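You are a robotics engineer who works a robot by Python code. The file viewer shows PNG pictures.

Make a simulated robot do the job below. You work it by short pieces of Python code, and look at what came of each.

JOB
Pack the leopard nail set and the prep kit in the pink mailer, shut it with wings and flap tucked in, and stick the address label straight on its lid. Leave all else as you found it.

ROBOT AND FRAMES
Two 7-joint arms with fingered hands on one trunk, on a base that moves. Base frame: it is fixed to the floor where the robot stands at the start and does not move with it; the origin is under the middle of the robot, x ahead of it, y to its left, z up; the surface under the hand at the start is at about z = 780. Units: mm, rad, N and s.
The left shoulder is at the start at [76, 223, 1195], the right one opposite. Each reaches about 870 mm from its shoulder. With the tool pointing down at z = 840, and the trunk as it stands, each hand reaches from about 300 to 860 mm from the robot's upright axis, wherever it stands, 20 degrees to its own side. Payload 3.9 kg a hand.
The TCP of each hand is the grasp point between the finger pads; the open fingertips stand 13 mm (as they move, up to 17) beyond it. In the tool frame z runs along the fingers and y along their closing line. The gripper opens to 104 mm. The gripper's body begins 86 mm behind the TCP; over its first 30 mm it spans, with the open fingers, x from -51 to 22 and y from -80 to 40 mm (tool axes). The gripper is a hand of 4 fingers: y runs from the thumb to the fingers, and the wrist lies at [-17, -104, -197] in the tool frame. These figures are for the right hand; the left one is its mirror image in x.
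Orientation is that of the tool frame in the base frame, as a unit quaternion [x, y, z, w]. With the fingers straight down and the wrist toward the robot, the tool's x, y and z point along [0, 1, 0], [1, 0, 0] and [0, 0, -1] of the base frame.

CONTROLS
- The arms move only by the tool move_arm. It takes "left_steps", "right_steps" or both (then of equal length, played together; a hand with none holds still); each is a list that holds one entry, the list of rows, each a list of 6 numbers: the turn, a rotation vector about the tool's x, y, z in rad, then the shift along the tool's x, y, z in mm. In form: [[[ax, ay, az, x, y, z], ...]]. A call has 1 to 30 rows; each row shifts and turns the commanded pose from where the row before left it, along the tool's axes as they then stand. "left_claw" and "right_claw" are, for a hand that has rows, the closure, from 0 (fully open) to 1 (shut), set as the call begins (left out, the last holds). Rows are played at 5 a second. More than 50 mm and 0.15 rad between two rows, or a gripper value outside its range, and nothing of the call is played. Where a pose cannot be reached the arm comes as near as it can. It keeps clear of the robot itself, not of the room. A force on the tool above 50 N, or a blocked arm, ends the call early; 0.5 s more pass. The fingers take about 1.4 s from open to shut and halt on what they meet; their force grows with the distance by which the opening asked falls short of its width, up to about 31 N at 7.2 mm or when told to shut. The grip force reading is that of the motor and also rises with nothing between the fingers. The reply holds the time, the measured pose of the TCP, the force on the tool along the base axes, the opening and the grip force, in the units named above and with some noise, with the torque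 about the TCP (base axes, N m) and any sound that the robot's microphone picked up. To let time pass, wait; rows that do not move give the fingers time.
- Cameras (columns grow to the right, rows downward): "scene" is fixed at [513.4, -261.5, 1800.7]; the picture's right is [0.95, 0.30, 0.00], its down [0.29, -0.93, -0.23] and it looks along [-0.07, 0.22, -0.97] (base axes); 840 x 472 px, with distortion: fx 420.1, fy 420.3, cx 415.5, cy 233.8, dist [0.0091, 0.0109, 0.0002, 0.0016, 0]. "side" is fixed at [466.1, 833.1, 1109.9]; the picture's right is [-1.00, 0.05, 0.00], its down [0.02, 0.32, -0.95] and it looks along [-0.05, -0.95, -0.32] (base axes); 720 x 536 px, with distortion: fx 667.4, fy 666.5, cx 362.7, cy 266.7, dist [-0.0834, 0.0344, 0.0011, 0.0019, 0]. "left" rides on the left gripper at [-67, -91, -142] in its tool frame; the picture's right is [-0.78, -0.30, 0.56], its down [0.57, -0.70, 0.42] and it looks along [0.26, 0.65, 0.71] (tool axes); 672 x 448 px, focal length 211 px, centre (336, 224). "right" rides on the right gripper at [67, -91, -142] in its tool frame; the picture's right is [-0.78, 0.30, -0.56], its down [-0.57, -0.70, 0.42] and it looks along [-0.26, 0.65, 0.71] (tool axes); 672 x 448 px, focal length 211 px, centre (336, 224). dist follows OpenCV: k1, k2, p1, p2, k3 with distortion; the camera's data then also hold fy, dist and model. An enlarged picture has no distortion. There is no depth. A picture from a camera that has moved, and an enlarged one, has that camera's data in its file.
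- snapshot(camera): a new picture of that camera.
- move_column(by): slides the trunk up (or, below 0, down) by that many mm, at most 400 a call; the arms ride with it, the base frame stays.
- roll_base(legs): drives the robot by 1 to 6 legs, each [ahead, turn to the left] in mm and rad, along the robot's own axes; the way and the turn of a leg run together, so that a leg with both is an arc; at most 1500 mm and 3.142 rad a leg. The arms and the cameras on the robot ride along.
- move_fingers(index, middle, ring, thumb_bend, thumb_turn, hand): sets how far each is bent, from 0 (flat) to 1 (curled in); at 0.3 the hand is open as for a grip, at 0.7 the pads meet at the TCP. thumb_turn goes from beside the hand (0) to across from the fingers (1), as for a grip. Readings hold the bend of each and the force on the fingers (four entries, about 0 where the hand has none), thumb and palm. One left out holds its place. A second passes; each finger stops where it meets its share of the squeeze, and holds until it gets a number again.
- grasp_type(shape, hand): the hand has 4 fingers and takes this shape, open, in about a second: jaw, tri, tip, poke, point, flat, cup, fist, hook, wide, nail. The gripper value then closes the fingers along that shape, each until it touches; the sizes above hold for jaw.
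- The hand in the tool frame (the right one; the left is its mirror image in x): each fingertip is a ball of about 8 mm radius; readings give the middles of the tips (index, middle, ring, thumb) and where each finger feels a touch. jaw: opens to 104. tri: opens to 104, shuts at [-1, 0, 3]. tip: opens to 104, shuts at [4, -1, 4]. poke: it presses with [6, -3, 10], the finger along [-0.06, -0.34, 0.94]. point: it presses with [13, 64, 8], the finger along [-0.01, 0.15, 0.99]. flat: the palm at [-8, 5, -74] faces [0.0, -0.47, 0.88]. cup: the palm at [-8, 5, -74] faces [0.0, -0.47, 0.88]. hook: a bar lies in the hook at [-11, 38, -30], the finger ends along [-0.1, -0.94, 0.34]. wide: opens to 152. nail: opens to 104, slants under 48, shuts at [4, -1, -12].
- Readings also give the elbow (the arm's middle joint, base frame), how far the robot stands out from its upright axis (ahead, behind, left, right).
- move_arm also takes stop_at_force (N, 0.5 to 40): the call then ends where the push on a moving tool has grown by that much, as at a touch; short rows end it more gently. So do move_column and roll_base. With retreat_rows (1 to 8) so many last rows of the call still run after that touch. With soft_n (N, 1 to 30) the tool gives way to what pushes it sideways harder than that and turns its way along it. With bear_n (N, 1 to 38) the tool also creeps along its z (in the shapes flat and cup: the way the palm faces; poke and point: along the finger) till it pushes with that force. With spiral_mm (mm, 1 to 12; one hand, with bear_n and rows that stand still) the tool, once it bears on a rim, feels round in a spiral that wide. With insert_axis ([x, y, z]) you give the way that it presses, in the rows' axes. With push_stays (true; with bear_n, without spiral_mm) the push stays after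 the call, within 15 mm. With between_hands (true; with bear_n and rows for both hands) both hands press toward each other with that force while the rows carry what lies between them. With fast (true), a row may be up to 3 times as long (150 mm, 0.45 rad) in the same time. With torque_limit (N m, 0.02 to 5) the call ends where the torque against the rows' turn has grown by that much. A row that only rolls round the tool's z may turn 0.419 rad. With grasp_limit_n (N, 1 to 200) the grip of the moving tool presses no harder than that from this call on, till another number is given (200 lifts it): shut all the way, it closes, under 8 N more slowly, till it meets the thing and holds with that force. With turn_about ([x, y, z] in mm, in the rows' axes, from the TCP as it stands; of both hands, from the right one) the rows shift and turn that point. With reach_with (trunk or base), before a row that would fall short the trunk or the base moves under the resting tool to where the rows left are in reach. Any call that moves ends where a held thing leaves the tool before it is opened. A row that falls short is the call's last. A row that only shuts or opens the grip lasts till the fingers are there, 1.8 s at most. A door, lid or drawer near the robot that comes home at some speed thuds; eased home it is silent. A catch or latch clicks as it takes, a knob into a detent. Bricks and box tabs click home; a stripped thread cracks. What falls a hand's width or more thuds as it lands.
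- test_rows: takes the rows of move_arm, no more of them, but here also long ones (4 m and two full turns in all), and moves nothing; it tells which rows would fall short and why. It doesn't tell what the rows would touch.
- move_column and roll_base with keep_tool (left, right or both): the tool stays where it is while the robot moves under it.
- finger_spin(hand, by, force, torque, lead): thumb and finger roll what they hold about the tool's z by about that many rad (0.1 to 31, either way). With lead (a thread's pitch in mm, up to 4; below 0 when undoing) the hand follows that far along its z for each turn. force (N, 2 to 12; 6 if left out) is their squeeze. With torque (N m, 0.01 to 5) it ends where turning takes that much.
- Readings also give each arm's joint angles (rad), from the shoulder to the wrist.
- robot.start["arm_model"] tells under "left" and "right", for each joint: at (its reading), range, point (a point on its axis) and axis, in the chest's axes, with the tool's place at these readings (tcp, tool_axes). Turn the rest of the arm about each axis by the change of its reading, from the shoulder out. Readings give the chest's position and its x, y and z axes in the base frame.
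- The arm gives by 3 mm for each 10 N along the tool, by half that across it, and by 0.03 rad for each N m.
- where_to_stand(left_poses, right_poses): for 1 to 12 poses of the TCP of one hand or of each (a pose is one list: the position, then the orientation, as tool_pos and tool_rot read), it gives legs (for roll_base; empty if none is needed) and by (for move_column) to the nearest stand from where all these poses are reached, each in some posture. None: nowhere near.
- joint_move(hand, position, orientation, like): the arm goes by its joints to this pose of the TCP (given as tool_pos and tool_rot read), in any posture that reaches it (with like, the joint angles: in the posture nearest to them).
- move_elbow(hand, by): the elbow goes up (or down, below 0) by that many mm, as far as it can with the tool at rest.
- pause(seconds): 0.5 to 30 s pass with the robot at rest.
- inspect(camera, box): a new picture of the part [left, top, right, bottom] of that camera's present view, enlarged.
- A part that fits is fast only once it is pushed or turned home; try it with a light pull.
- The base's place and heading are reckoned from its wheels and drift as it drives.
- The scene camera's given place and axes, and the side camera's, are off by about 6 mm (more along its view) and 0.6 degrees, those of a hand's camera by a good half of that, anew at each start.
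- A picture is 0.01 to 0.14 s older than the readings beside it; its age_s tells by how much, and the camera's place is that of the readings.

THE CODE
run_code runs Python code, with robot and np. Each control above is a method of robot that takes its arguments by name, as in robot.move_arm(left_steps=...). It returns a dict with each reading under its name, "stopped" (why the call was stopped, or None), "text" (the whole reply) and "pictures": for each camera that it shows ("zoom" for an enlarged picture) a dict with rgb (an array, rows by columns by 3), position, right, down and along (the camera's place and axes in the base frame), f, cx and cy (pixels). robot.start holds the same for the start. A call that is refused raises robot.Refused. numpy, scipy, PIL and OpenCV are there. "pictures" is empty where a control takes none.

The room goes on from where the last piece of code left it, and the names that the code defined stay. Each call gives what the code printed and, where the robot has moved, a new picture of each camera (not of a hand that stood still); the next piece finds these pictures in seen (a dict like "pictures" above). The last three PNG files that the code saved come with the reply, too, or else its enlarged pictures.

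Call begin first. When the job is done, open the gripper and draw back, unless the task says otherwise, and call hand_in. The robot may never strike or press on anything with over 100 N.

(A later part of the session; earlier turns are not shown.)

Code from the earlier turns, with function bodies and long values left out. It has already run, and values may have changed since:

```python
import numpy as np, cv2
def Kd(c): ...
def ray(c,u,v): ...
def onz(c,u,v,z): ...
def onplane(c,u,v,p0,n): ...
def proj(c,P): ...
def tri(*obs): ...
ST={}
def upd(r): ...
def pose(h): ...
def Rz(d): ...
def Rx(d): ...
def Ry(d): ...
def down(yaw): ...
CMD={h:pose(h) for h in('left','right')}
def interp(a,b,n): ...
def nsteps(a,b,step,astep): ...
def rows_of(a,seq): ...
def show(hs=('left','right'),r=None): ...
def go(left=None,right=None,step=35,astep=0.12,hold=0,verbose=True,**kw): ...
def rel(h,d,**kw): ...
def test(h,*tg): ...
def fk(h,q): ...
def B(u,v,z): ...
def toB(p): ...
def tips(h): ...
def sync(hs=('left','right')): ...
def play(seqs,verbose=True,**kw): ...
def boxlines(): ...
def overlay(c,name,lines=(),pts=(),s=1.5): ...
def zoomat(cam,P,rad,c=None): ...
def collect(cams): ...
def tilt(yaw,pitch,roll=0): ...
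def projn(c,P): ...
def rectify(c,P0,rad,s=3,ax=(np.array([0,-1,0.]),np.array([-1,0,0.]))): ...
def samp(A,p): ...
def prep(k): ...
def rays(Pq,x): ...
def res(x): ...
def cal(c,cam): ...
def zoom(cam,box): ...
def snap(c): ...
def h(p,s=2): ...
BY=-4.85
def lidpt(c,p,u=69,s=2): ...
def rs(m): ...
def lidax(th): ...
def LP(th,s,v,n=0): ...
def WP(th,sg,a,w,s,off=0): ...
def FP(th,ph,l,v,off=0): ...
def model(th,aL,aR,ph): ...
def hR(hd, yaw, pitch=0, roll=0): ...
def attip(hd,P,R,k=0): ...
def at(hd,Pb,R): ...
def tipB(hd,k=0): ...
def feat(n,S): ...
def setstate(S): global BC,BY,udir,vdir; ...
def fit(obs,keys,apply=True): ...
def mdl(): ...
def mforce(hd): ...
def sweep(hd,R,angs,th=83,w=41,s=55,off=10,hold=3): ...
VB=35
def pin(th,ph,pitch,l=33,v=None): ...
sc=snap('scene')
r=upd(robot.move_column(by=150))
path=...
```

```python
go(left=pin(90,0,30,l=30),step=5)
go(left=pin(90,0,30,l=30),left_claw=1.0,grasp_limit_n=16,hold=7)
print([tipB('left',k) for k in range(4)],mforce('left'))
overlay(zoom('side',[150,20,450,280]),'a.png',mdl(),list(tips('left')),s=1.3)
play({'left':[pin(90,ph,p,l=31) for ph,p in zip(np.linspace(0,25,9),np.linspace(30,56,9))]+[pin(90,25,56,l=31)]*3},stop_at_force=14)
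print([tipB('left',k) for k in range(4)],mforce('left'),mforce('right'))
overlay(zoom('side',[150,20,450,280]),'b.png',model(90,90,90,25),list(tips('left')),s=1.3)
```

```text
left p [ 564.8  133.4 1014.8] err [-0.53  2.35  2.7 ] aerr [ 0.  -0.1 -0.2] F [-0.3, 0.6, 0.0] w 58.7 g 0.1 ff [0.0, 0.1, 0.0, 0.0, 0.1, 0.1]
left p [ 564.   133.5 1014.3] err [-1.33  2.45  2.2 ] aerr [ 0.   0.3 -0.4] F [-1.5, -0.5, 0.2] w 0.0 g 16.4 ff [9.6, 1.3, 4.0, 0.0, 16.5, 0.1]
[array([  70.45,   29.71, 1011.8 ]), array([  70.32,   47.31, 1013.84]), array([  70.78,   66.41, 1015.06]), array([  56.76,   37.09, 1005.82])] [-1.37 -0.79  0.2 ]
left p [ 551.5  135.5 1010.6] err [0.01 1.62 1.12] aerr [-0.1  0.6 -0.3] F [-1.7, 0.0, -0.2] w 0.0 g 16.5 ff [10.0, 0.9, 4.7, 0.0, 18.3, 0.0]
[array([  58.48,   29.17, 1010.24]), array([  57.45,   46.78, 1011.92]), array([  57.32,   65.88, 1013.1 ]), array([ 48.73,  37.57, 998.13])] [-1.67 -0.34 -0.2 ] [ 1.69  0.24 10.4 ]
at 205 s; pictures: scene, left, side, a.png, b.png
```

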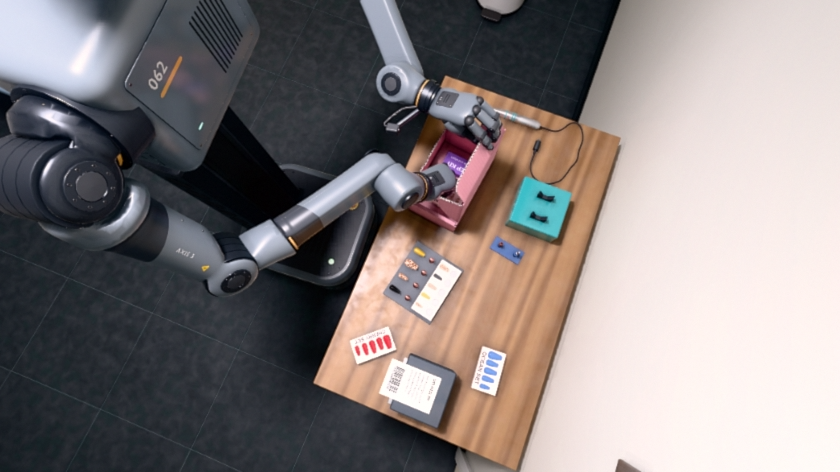

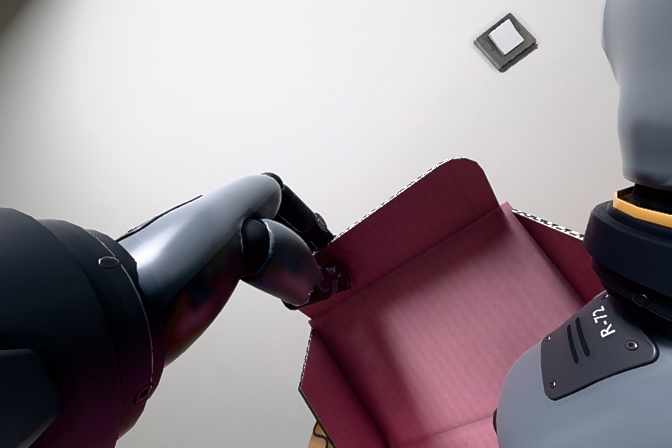

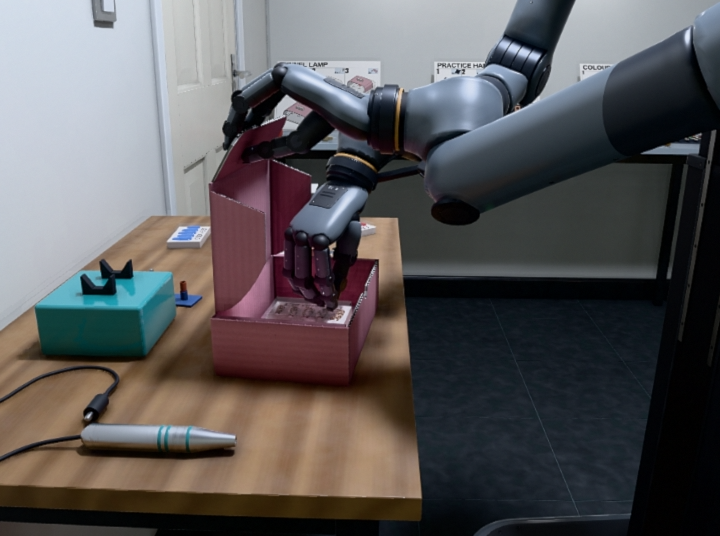

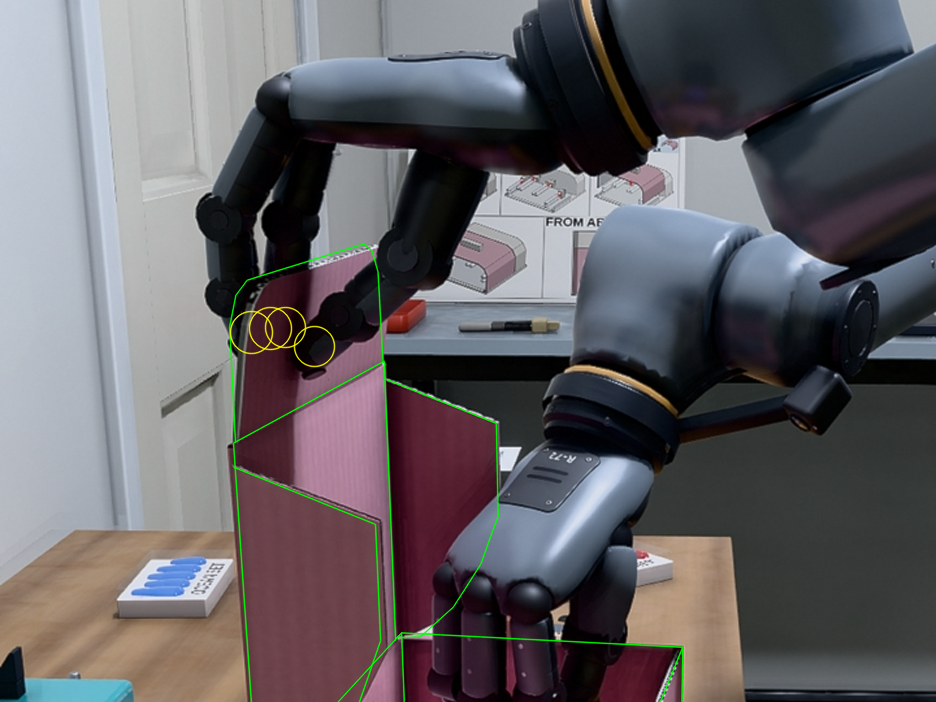

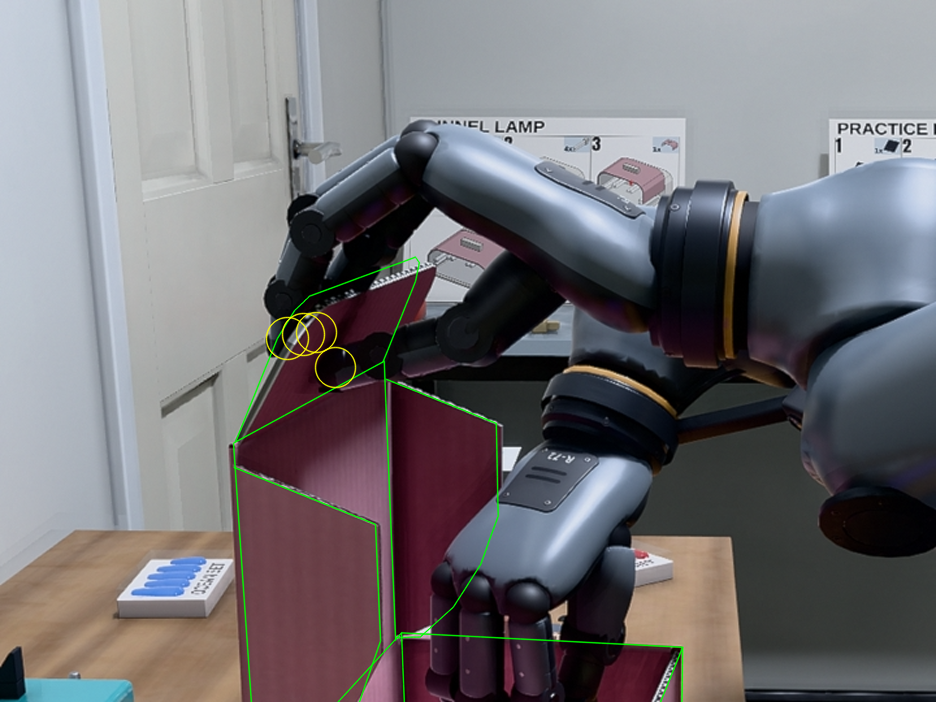

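```python
play({'left':[pin(90.5,ph,p,l=31) for ph,p in zip(np.linspace(30,65,8),np.linspace(57,68,8))]+[pin(90.5,65,68,l=31)]*2},stop_at_force=12)
print([tipB('left',k) for k in range(4)],mforce('left'),mforce('right'),toB(pose('right')[0]))
overlay(zoom('side',[150,60,450,400]),'a.png',model(90.5,90,90,65),list(tips('left')),s=1.3)
```

```text
left p [ 535.8  137.3 1002. ] err [-1.74  0.57  7.58] aerr [-0.1 -0.3 -0.2] F [-1.2, 1.8, 7.6] w 0.0 g 16.1 ff [9.0, 2.8, 6.6, 0.1, 14.0, 0.0]
[array([  43.29,   27.39, 1004.23]), array([  42.94,   46.59, 1005.03]), array([  40.58,   65.5 , 1006.2 ]), array([ 36.85,  35.21, 991.73])] [-1.54  1.52  7.6 ] [ 3.37 -0.02  9.9 ] [-19.98 -37.54 814.6 ]
at 207 s; pictures: scene, left, side, a.png
```

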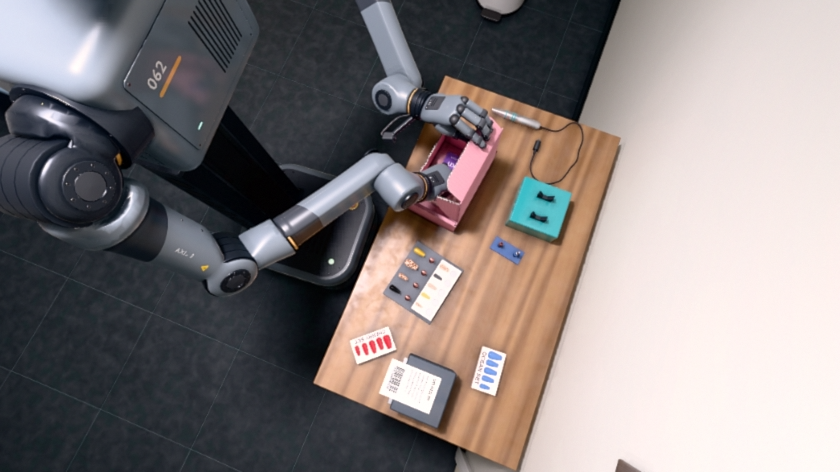

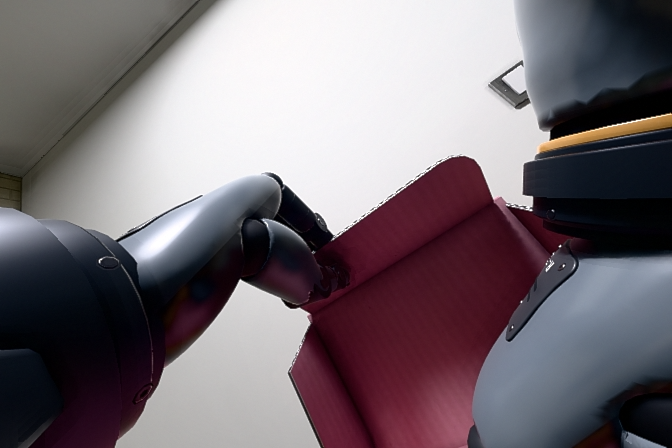

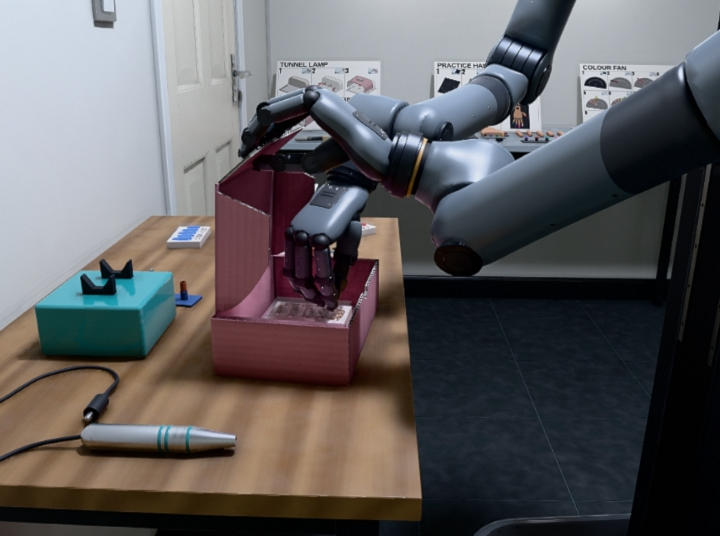

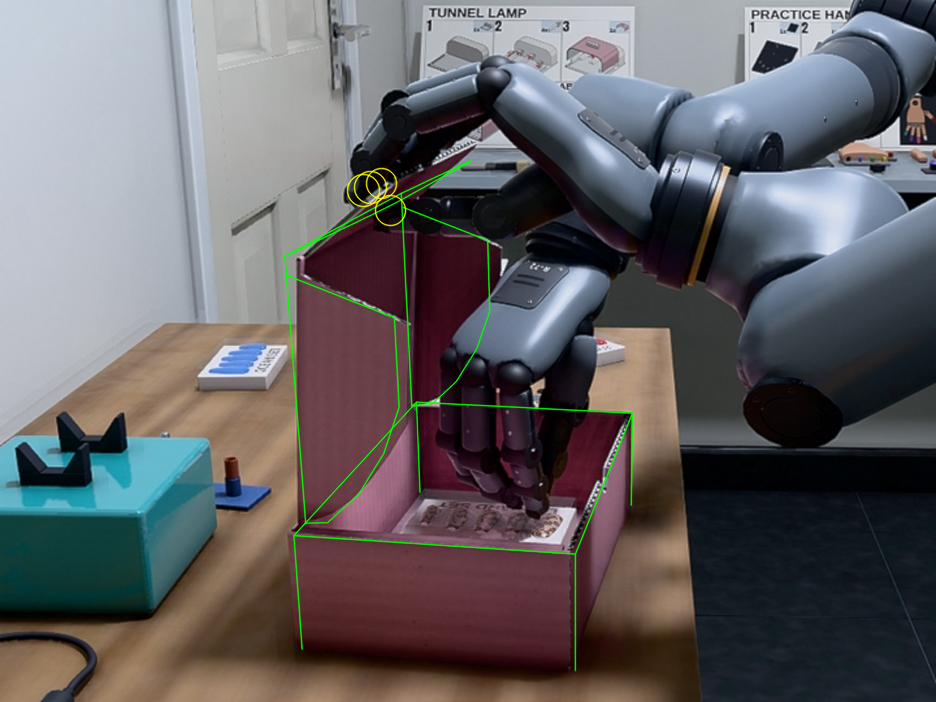

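```python
go(left=(CMD['left'][0],None),left_claw=1.0,grasp_limit_n=5,hold=4)
print([tipB('left',k) for k in range(4)],mforce('left'))
play({'left':[pin(th,ph,p,l=32) for th,ph,p in zip(np.linspace(92,98,6),np.linspace(67,85,6),np.linspace(69,76,6))]+[pin(98,85,76,l=32)]*2},stop_at_force=10)
print([tipB('left',k) for k in range(4)],mforce('left'),mforce('right'),toB(pose('right')[0]))
overlay(zoom('side',[150,60,450,400]),'a.png',model(98,90,90,85),list(tips('left')),s=1.3)
```

```text
left p [ 536.4  137.8 1001.2] err [-1.14  1.07  6.78] aerr [-0.1 -0.3 -0.2] F [-0.3, 0.6, 6.6] w 0.3 g 4.8 ff [4.0, 1.3, 3.9, 0.0, 5.1, 0.0]
[array([  43.36,   28.51, 1004.25]), array([  43.37,   46.51, 1005.74]), array([  41.5 ,   66.62, 1006.8 ]), array([ 36.98,  36.01, 990.32])] [-0.41  0.53  6.6 ]
left p [549.8 133.4 992.4] err [-1.7  -0.47  5.81] aerr [ 0.1 -0.7 -0.1] F [0.4, 1.4, 8.5] w 0.0 g 4.7 ff [4.6, 1.8, 3.6, 0.0, 3.4, 0.0]
[array([ 58.17,  27.57, 996.33]), array([ 56.65,  44.87, 997.68]), array([ 54.61,  64.97, 998.55]), array([ 52.59,  34.63, 981.44])] [0.11 1.45 8.5 ] [1.8  0.16 9.7 ] [-20.08 -37.56 814.6 ]
at 210 s; pictures: scene, left, side, a.png
```

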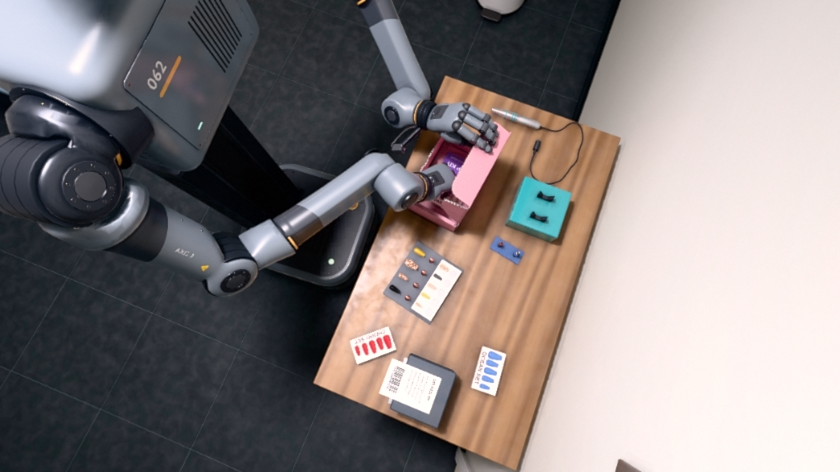

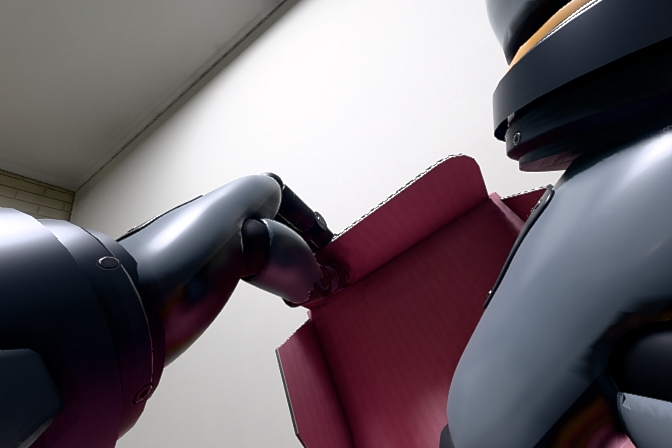

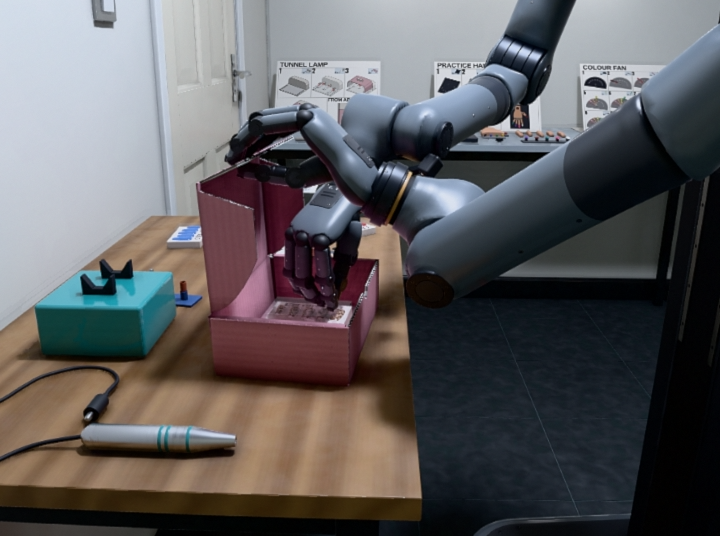

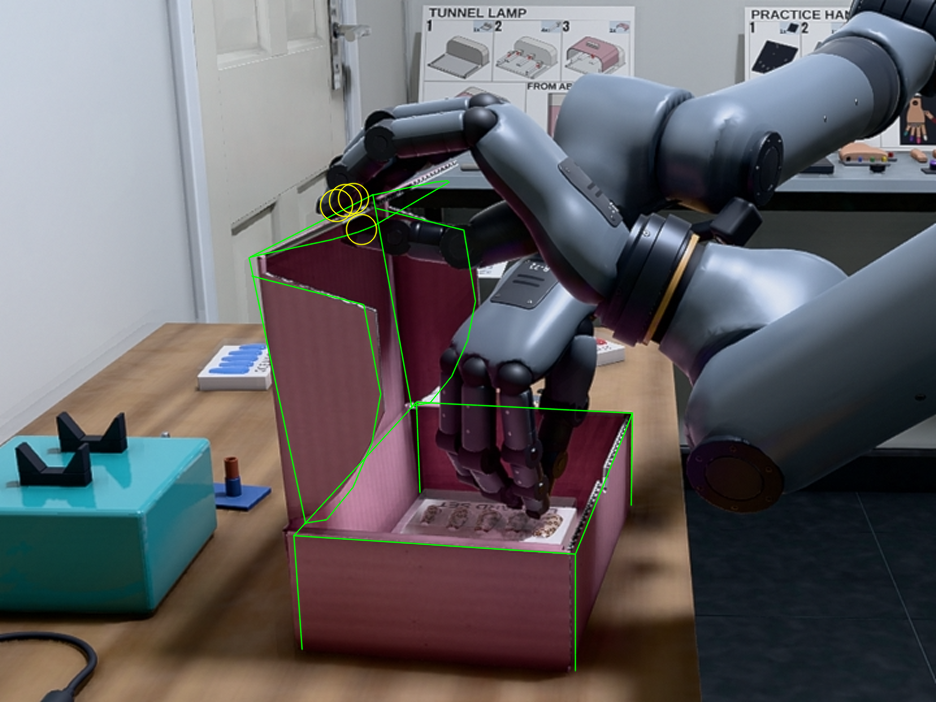

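```python
print(ST['left_bend'])
upd(robot.move_fingers(thumb_bend=0.45,hand='left'));show(['left']);print(ST['left_bend'],[tipB('left',k) for k in range(4)])
go(left=(CMD['left'][0]+Rz(BY)@[-1,0,-9],None),step=3,hold=3)
print([tipB('left',k) for k in range(4)],mforce('left'),mforce('right'))
M1=zoom('side',[150,60,450,400])
overlay(M1,'a.png',model(96,90,90,90),list(tips('left')),s=1.3)
```

```text
[0.7, 0.71, 0.7, 0.69, 1.0]
left p [549.7 134.5 989.7] err [-1.8   0.63  3.11] aerr [ 0.1  0.1 -0. ] F [-0.6, 0.6, 2.1] w 19.7 g 1.4 ff [2.0, 0.0, 0.3, 0.1, 0.0, 0.1]
[0.67, 0.7, 0.7, 0.69, 1.0] [array([ 58.32,  28.35, 993.15]), array([ 58.02,  46.14, 995.21]), array([ 53.61,  65.84, 995.73]), array([ 50.48,  38.79, 962.76])]
left p [551.1 135.3 981.4] err [0.58 1.22 3.81] aerr [-0.  -0.1  0.2] F [0.1, 0.4, 4.8] w 37.3 g 1.6 ff [2.5, 1.0, 0.9, 0.0, 0.0, 0.0]
[array([ 61.53,  29.45, 987.9 ]), array([ 58.16,  47.43, 987.48]), array([ 55.37,  66.32, 988.16]), array([ 46.11,  43.  , 938.96])] [0.02 0.41 4.8 ] [ 1.49 -0.31 10.3 ]
at 213 s; pictures: scene, left, side, a.png
```

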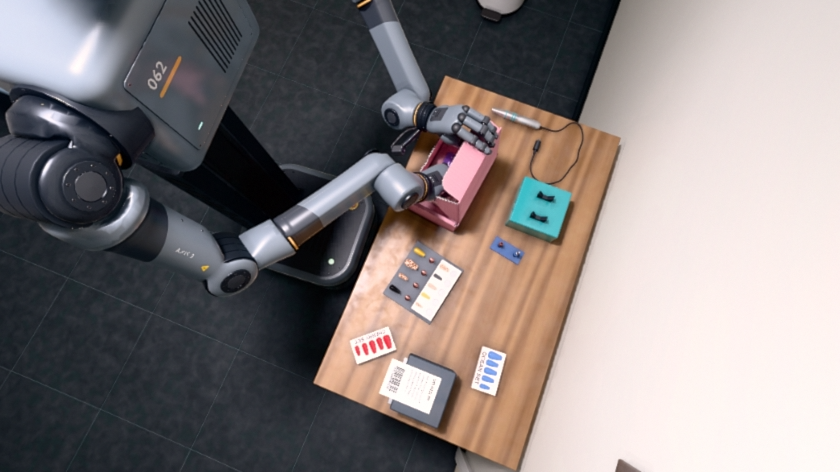

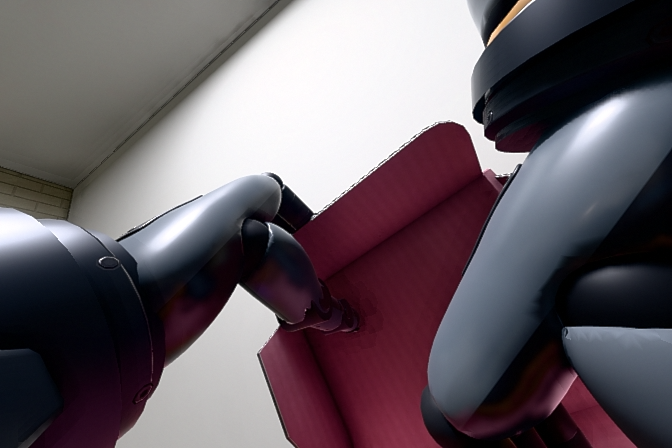

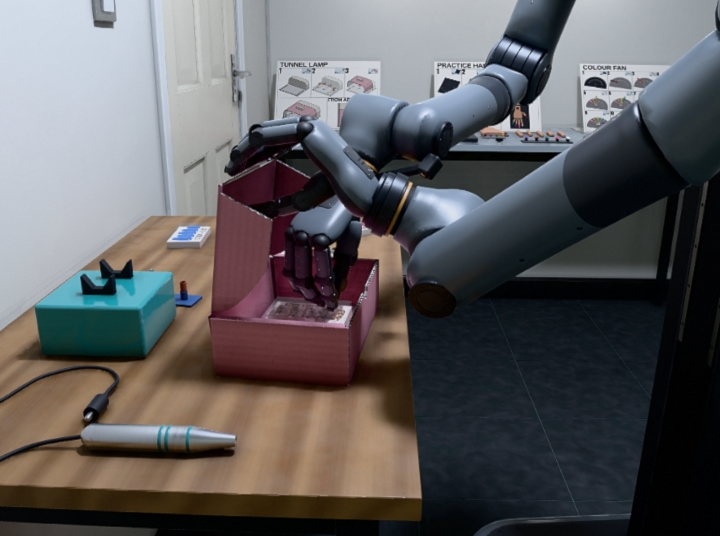

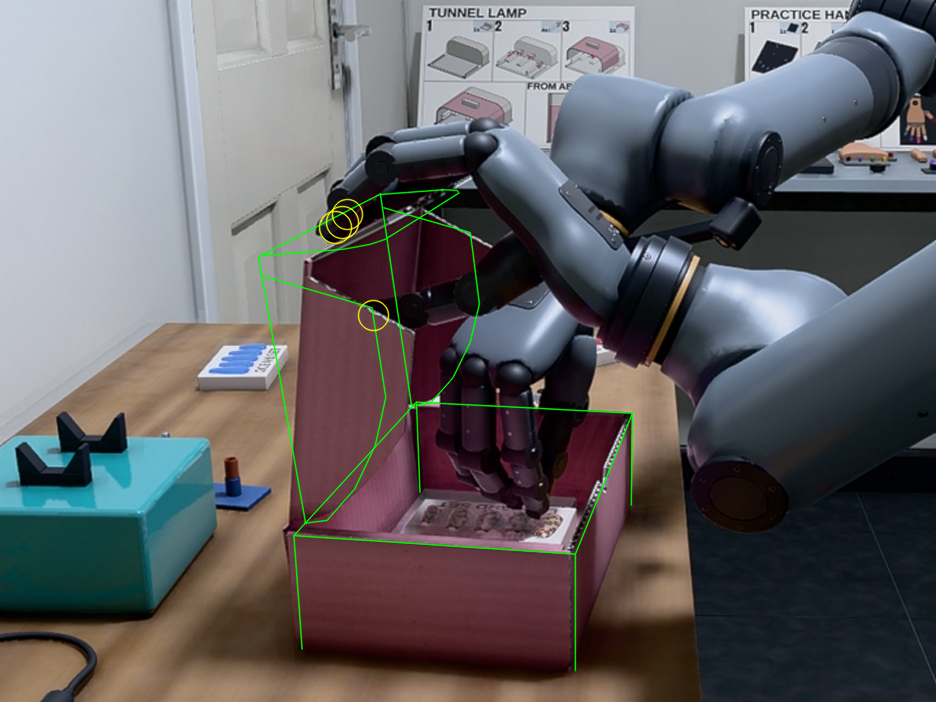

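```python
go(left=(CMD['left'][0]+Rz(BY)@[-5,0,12],None),step=4)
upd(robot.move_fingers(index=0.0,middle=0.0,ring=0.0,hand='left'))
for i in range(4):
    upd(robot.pause(seconds=1.0))
    if max(ST['left_bend'][:3])<0.03: break
print(ST['left_bend'],ST['left_fingertips'])
go(left=(CMD['left'][0]+Rz(BY)@[-40,10,0],hR('left',0,40)),step=10,hold=2)
print([tipB('left',k) for k in range(4)])
M1=zoom('side',[150,20,450,400]);M2=zoom('scene',[395,110,535,265])
overlay(M1,'a.png',model(90,90,90,30),list(tips('left')),s=1.5);overlay(M2,'b.png',model(90,90,90,30),list(tips('left')),s=1.3)
```

```text
left p [545.2 134.4 991.7] err [-0.42 -0.68  2.11] aerr [ 0.  -0.1  0. ] F [1.1, -0.3, 1.1] w 35.4 g 0.8 ff [1.3, 0.1, 0.0, 0.0, 0.1, 0.0]
[0.36, 0.2, 0.18, 0.52, 1.0] [[-11.2, 48.5, 5.8], [11.1, 74.3, 5.0], [36.1, 75.5, -5.1], [5.0, -41.8, 2.8]]
left p [506.8 151.8 991.1] err [-1.64 -1.09  1.51] aerr [-0.3  0.2 -0.2] F [-0.8, 0.1, 0.2] w 94.6 g 0.0 ff [0.0, 0.0, 0.1, 0.0, 0.0, 0.0]
[array([  52.22,   31.93, 1025.44]), array([  73.09,   54.49, 1050.35]), array([  65.61,   81.57, 1059.76]), array([-29.81,  50.65, 956.71])]
at 223 s; pictures: scene, left, side, a.png, b.png
```

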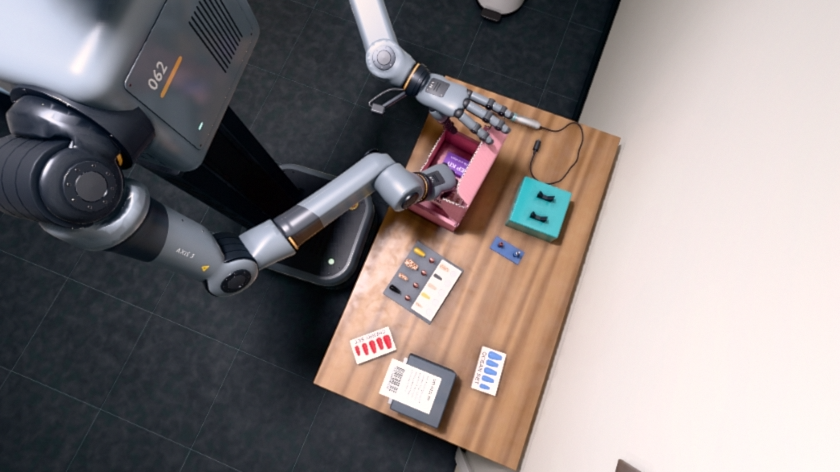

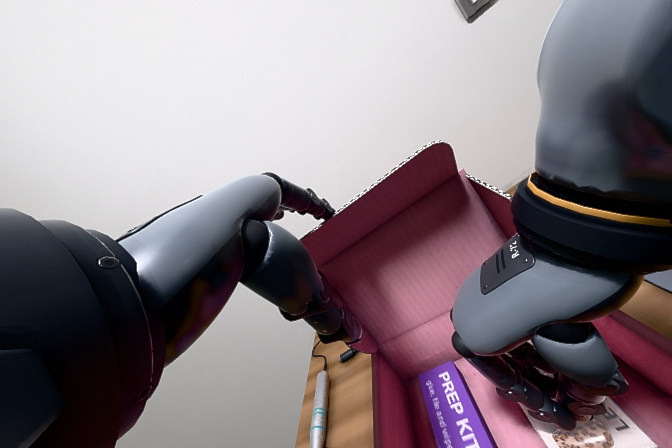

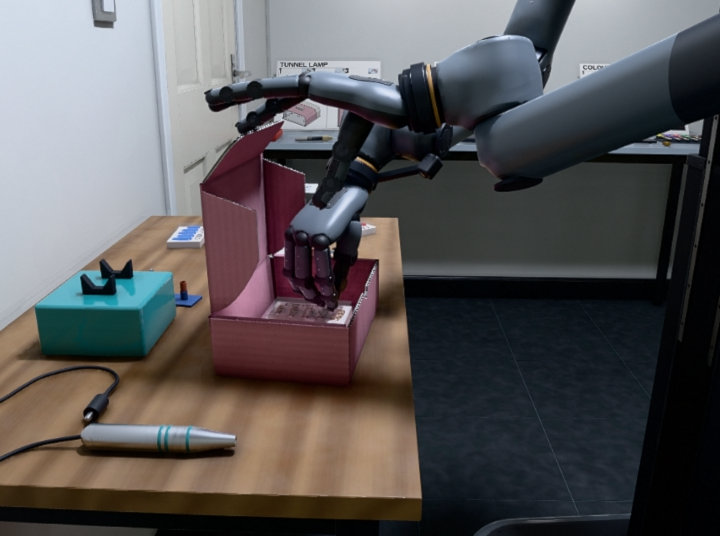

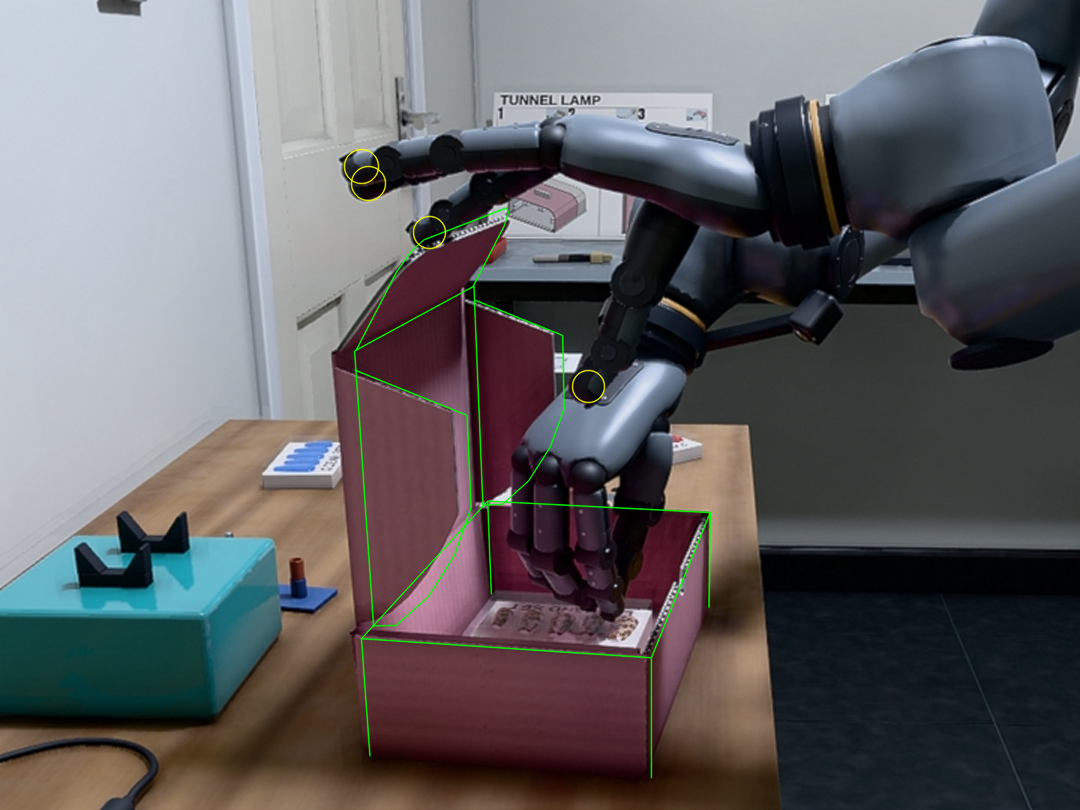

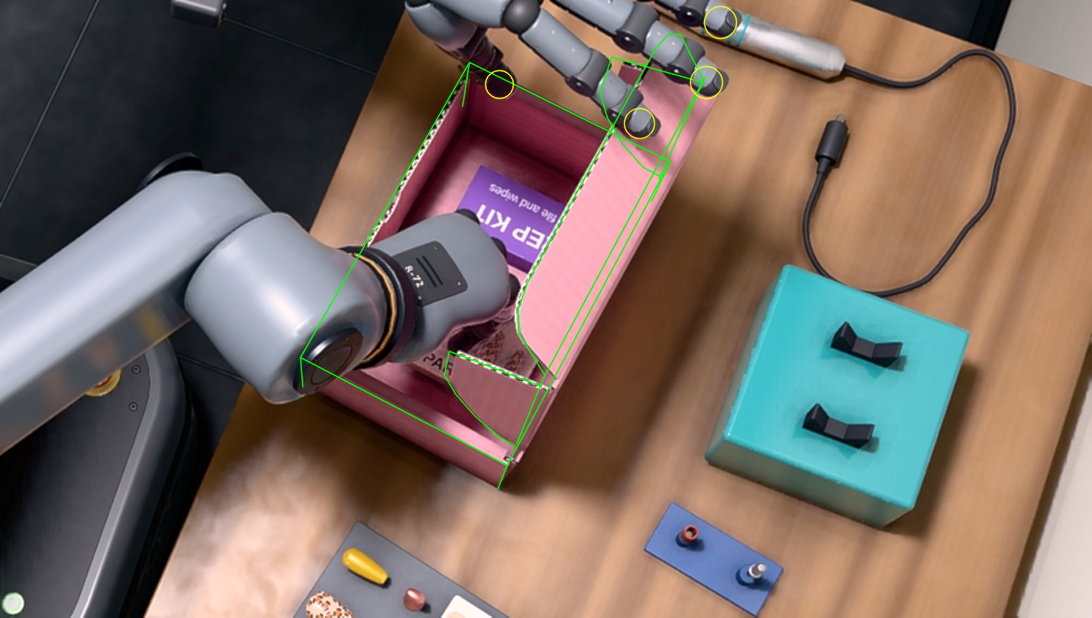

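```python
go(left=(CMD['left'][0]+[0,0,8],None),grasp_limit_n=200,hold=1)
def fingers(hd,**k):
    upd(robot.move_fingers(hand=hd,**k));names=['index','middle','ring','thumb_bend','thumb_turn'];prev=None
    for i in range(8):
        b=np.array(ST[hd+'_bend'])
        if prev is not None and np.abs(b-prev).max()<0.011: break
        prev=b;upd(robot.pause(seconds=0.7))
    print(hd,ST[hd+'_bend'],ST[hd+'_fingertips'])
fingers('left',index=0.03,middle=0.06,ring=0.08,thumb_bend=0.45)
print([tipB('left',k) for k in range(4)])
M1=zoom('side',[150,20,450,400]);M2=zoom('scene',[395,110,535,265]);M3=zoom('left',[240,110,540,448])
overlay(M1,'a.png',model(92,90,90,35),list(tips('left')),s=1.5);overlay(M2,'b.png',model(92,90,90,35),list(tips('left')),s=1.3);overlay(M3,'c.png',model(92,90,90,35),list(tips('left')),s=1.5)
```

```text
left p [507.5 152.  998.1] err [-0.94 -0.89  0.51] aerr [-0.3  0.2 -0.1] F [-0.8, -0.1, -0.1] w 107.1 g 0.1 ff [0.0, 0.0, 0.0, 0.0, 0.1, 0.1]
left [0.02, 0.06, 0.03, 0.32, 1.0] [[-15.4, 91.6, -19.5], [11.5, 98.3, -11.8], [38.4, 93.1, -17.5], [6.8, -51.4, 2.2]]
[array([  65.03,   28.75, 1071.84]), array([  75.2 ,   55.61, 1070.07]), array([  67.66,   82.54, 1070.97]), array([-30.8 ,  50.71, 963.45])]
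at 226 s; pictures: scene, left, side, a.png, b.png, c.png
```

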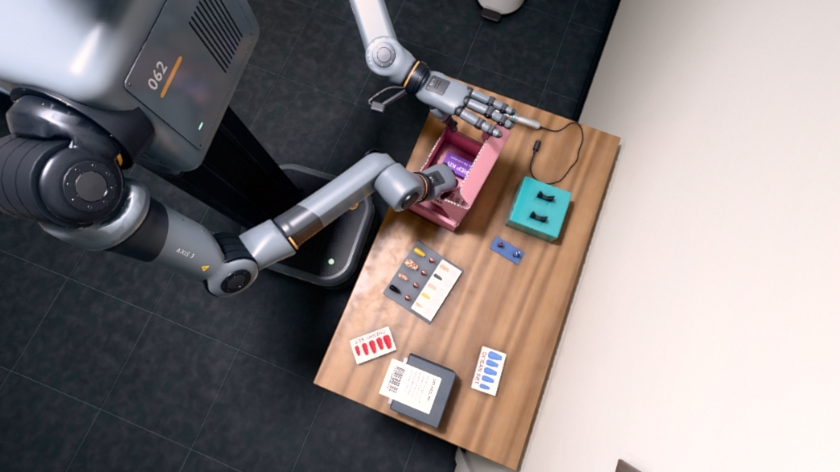

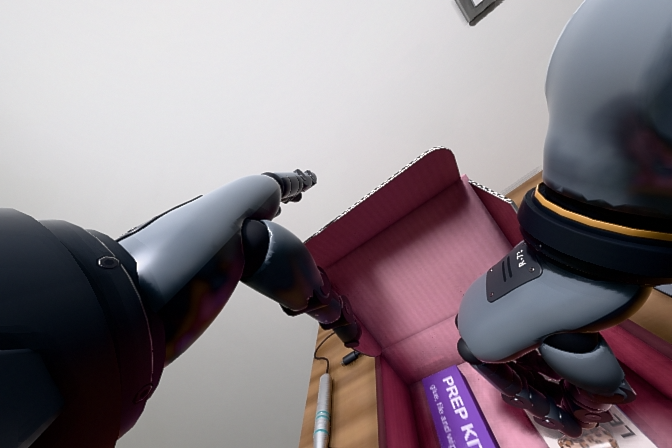

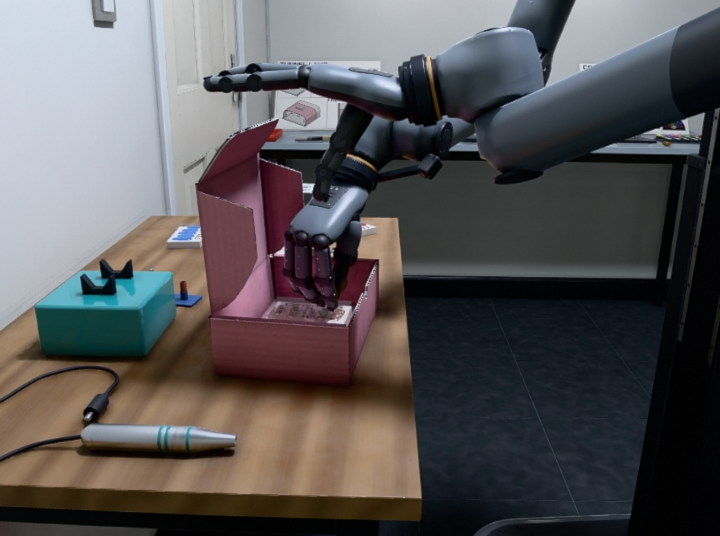

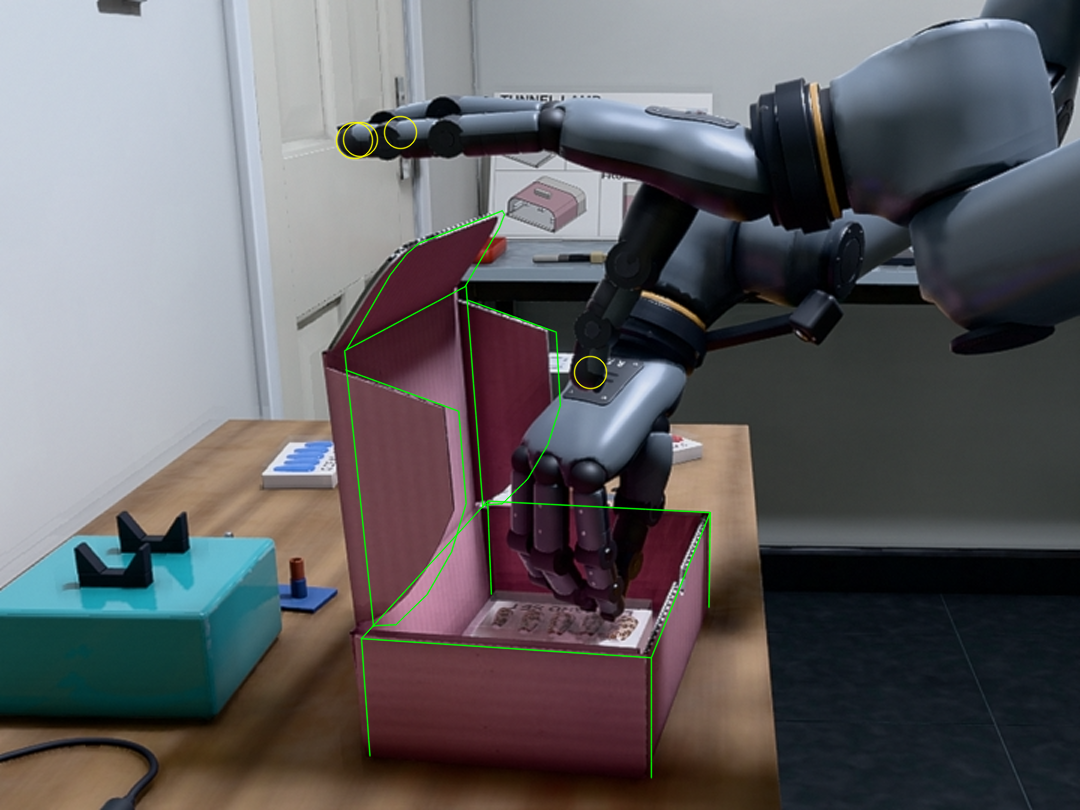

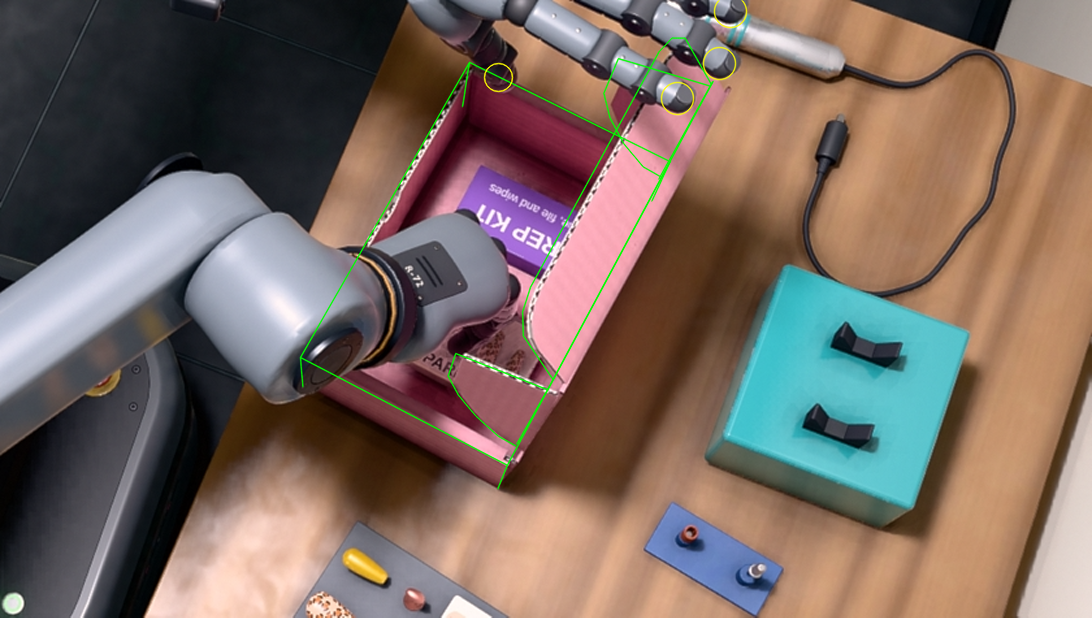

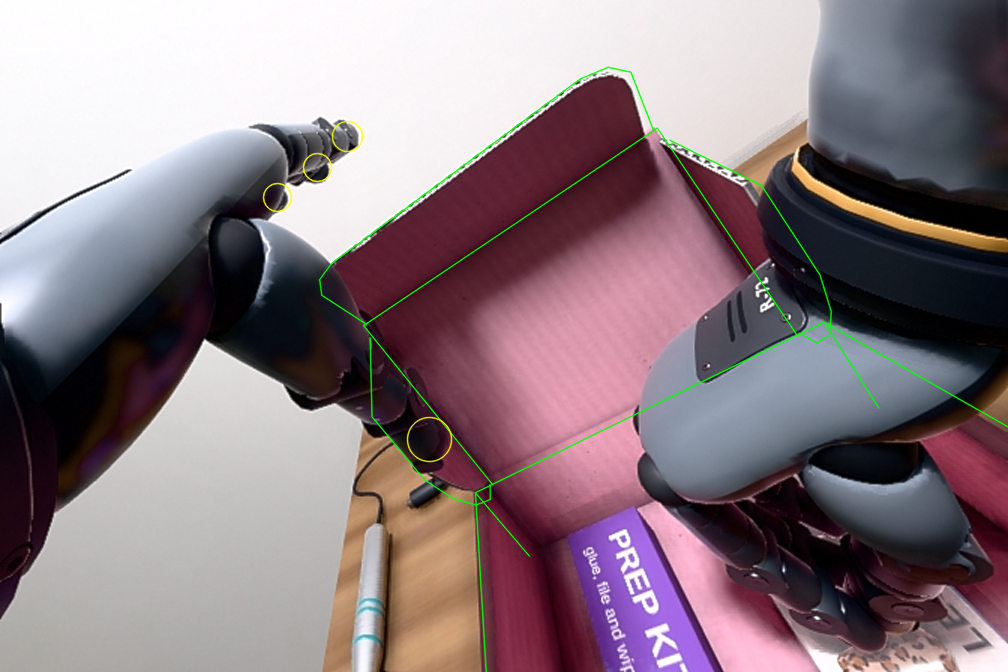

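```python
fit([(M1,1.5,{'FL':(351,632),'NLb':(647,777),'lidTL':(325,354),'wLtip':(446,408),'wRtip':(549,331),'NR':(709,513)}),(M2,1.3,{'NL':(473,62),'lidTR':(561,392),'lidTL':(727,90)})],['x','y','yaw','th'])
CP=np.array([11,67,-26.])
def pad(th,ph,pitch,dz=0,v=55):
    R=hR('left',0,pitch); return (B(*FP(th,ph,55,v,1.5))+[0,0,dz]-R@CP,R)
go(left=pad(94,38,43,10),step=10)
phs=np.linspace(38,75,9)
play({'left':[pad(94,ph,43+(ph-38)/64*17) for ph in phs]+[pad(94,75,43+37/64*17)]*2},stop_at_force=10)
print(mforce('left'),ST['left_bend'])
M1=zoom('side',[150,60,450,400]);overlay(M1,'a.png',model(94,90,90,75),list(tips('left')),s=1.5)
```

```text
{'x': np.float64(493.2), 'y': np.float64(110.2), 'yaw': np.float64(-12.3), 'th': np.float64(94.4)} res 2.5
left p [519.5 150.7 972.1] err [-0.35  1.26  1.2 ] aerr [-0.1  0.2 -0.1] F [-0.8, 0.8, -0.5] w 131.5 g 0.1 ff [0.0, 0.0, 0.1, 0.0, 0.0, 0.0]
left p [509.1 151.8 933.6] err [-0.49  0.13  4.2 ] aerr [-0.2 -0.4 -0.2] F [-0.9, -0.2, 4.9] w 128.1 g 1.5 ff [0.9, 3.3, 0.1, 0.0, 0.0, 0.1]
[-0.84 -0.39  4.9 ] [0.06, 0.07, 0.0, 0.32, 1.0]
at 231 s; pictures: scene, left, side, a.png
```

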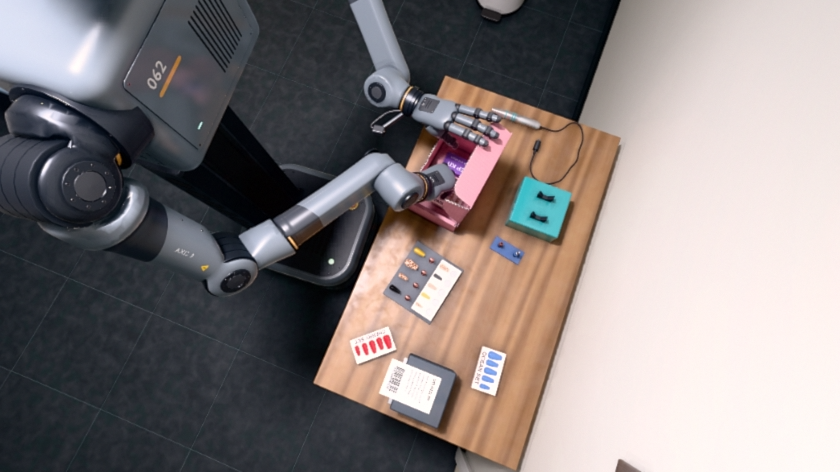

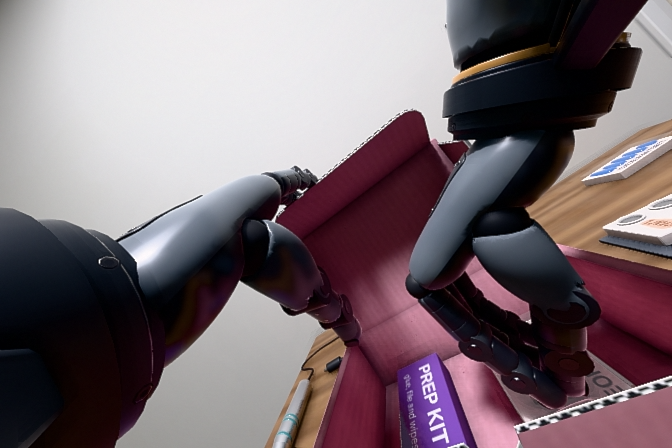

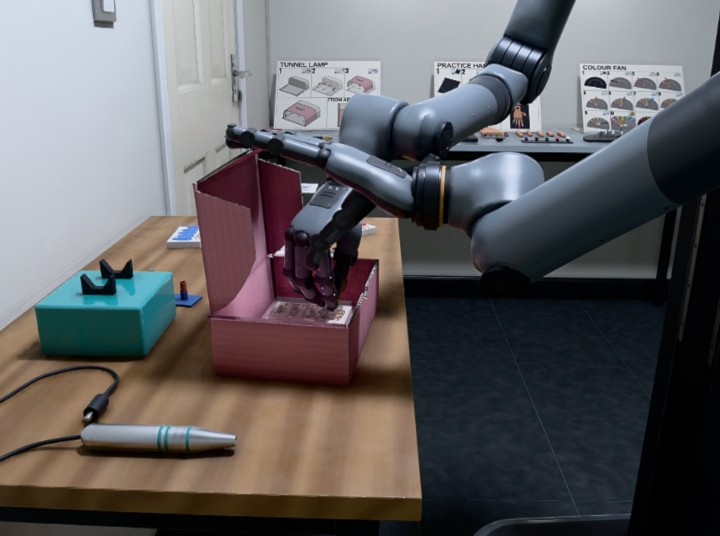

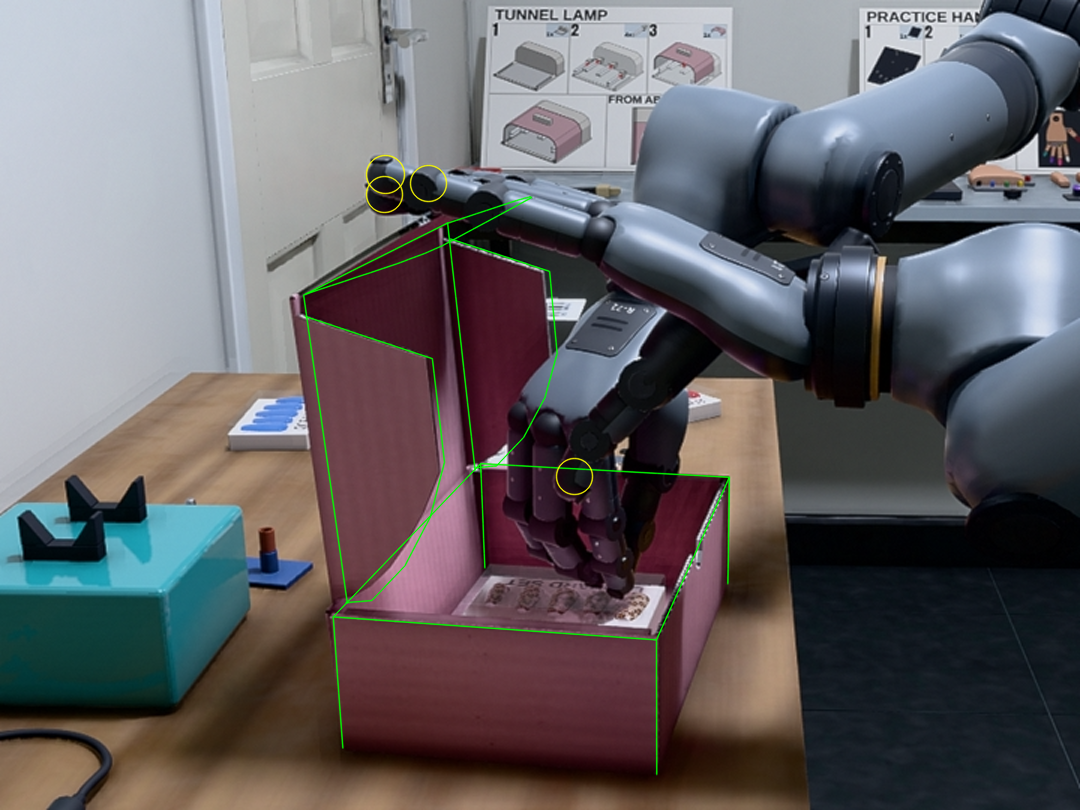

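```python
phs=np.linspace(78,106,8)
play({'left':[pad(94.5,ph,43+(ph-38)/64*17) for ph in phs]+[pad(94.5,106,43+68/64*17)]*2},stop_at_force=8)
print(mforce('left'),ST['left_bend'])
M1=zoom('side',[150,60,450,400]);overlay(M1,'a.png',model(95,90,90,100),list(tips('left')),s=1.5)
```

```text
left p [517.6 150.6 900.3] err [-0.4   0.76  1.93] aerr [-0.2 -0.3 -0.1] F [-0.5, -0.4, 0.5] w 138.1 g 0.6 ff [0.7, 0.5, 0.5, 0.0, 0.1, 0.0]
[-0.4 -0.5  0.5] [0.0, 0.02, 0.0, 0.32, 1.0]
at 234 s; pictures: scene, left, side, a.png
```

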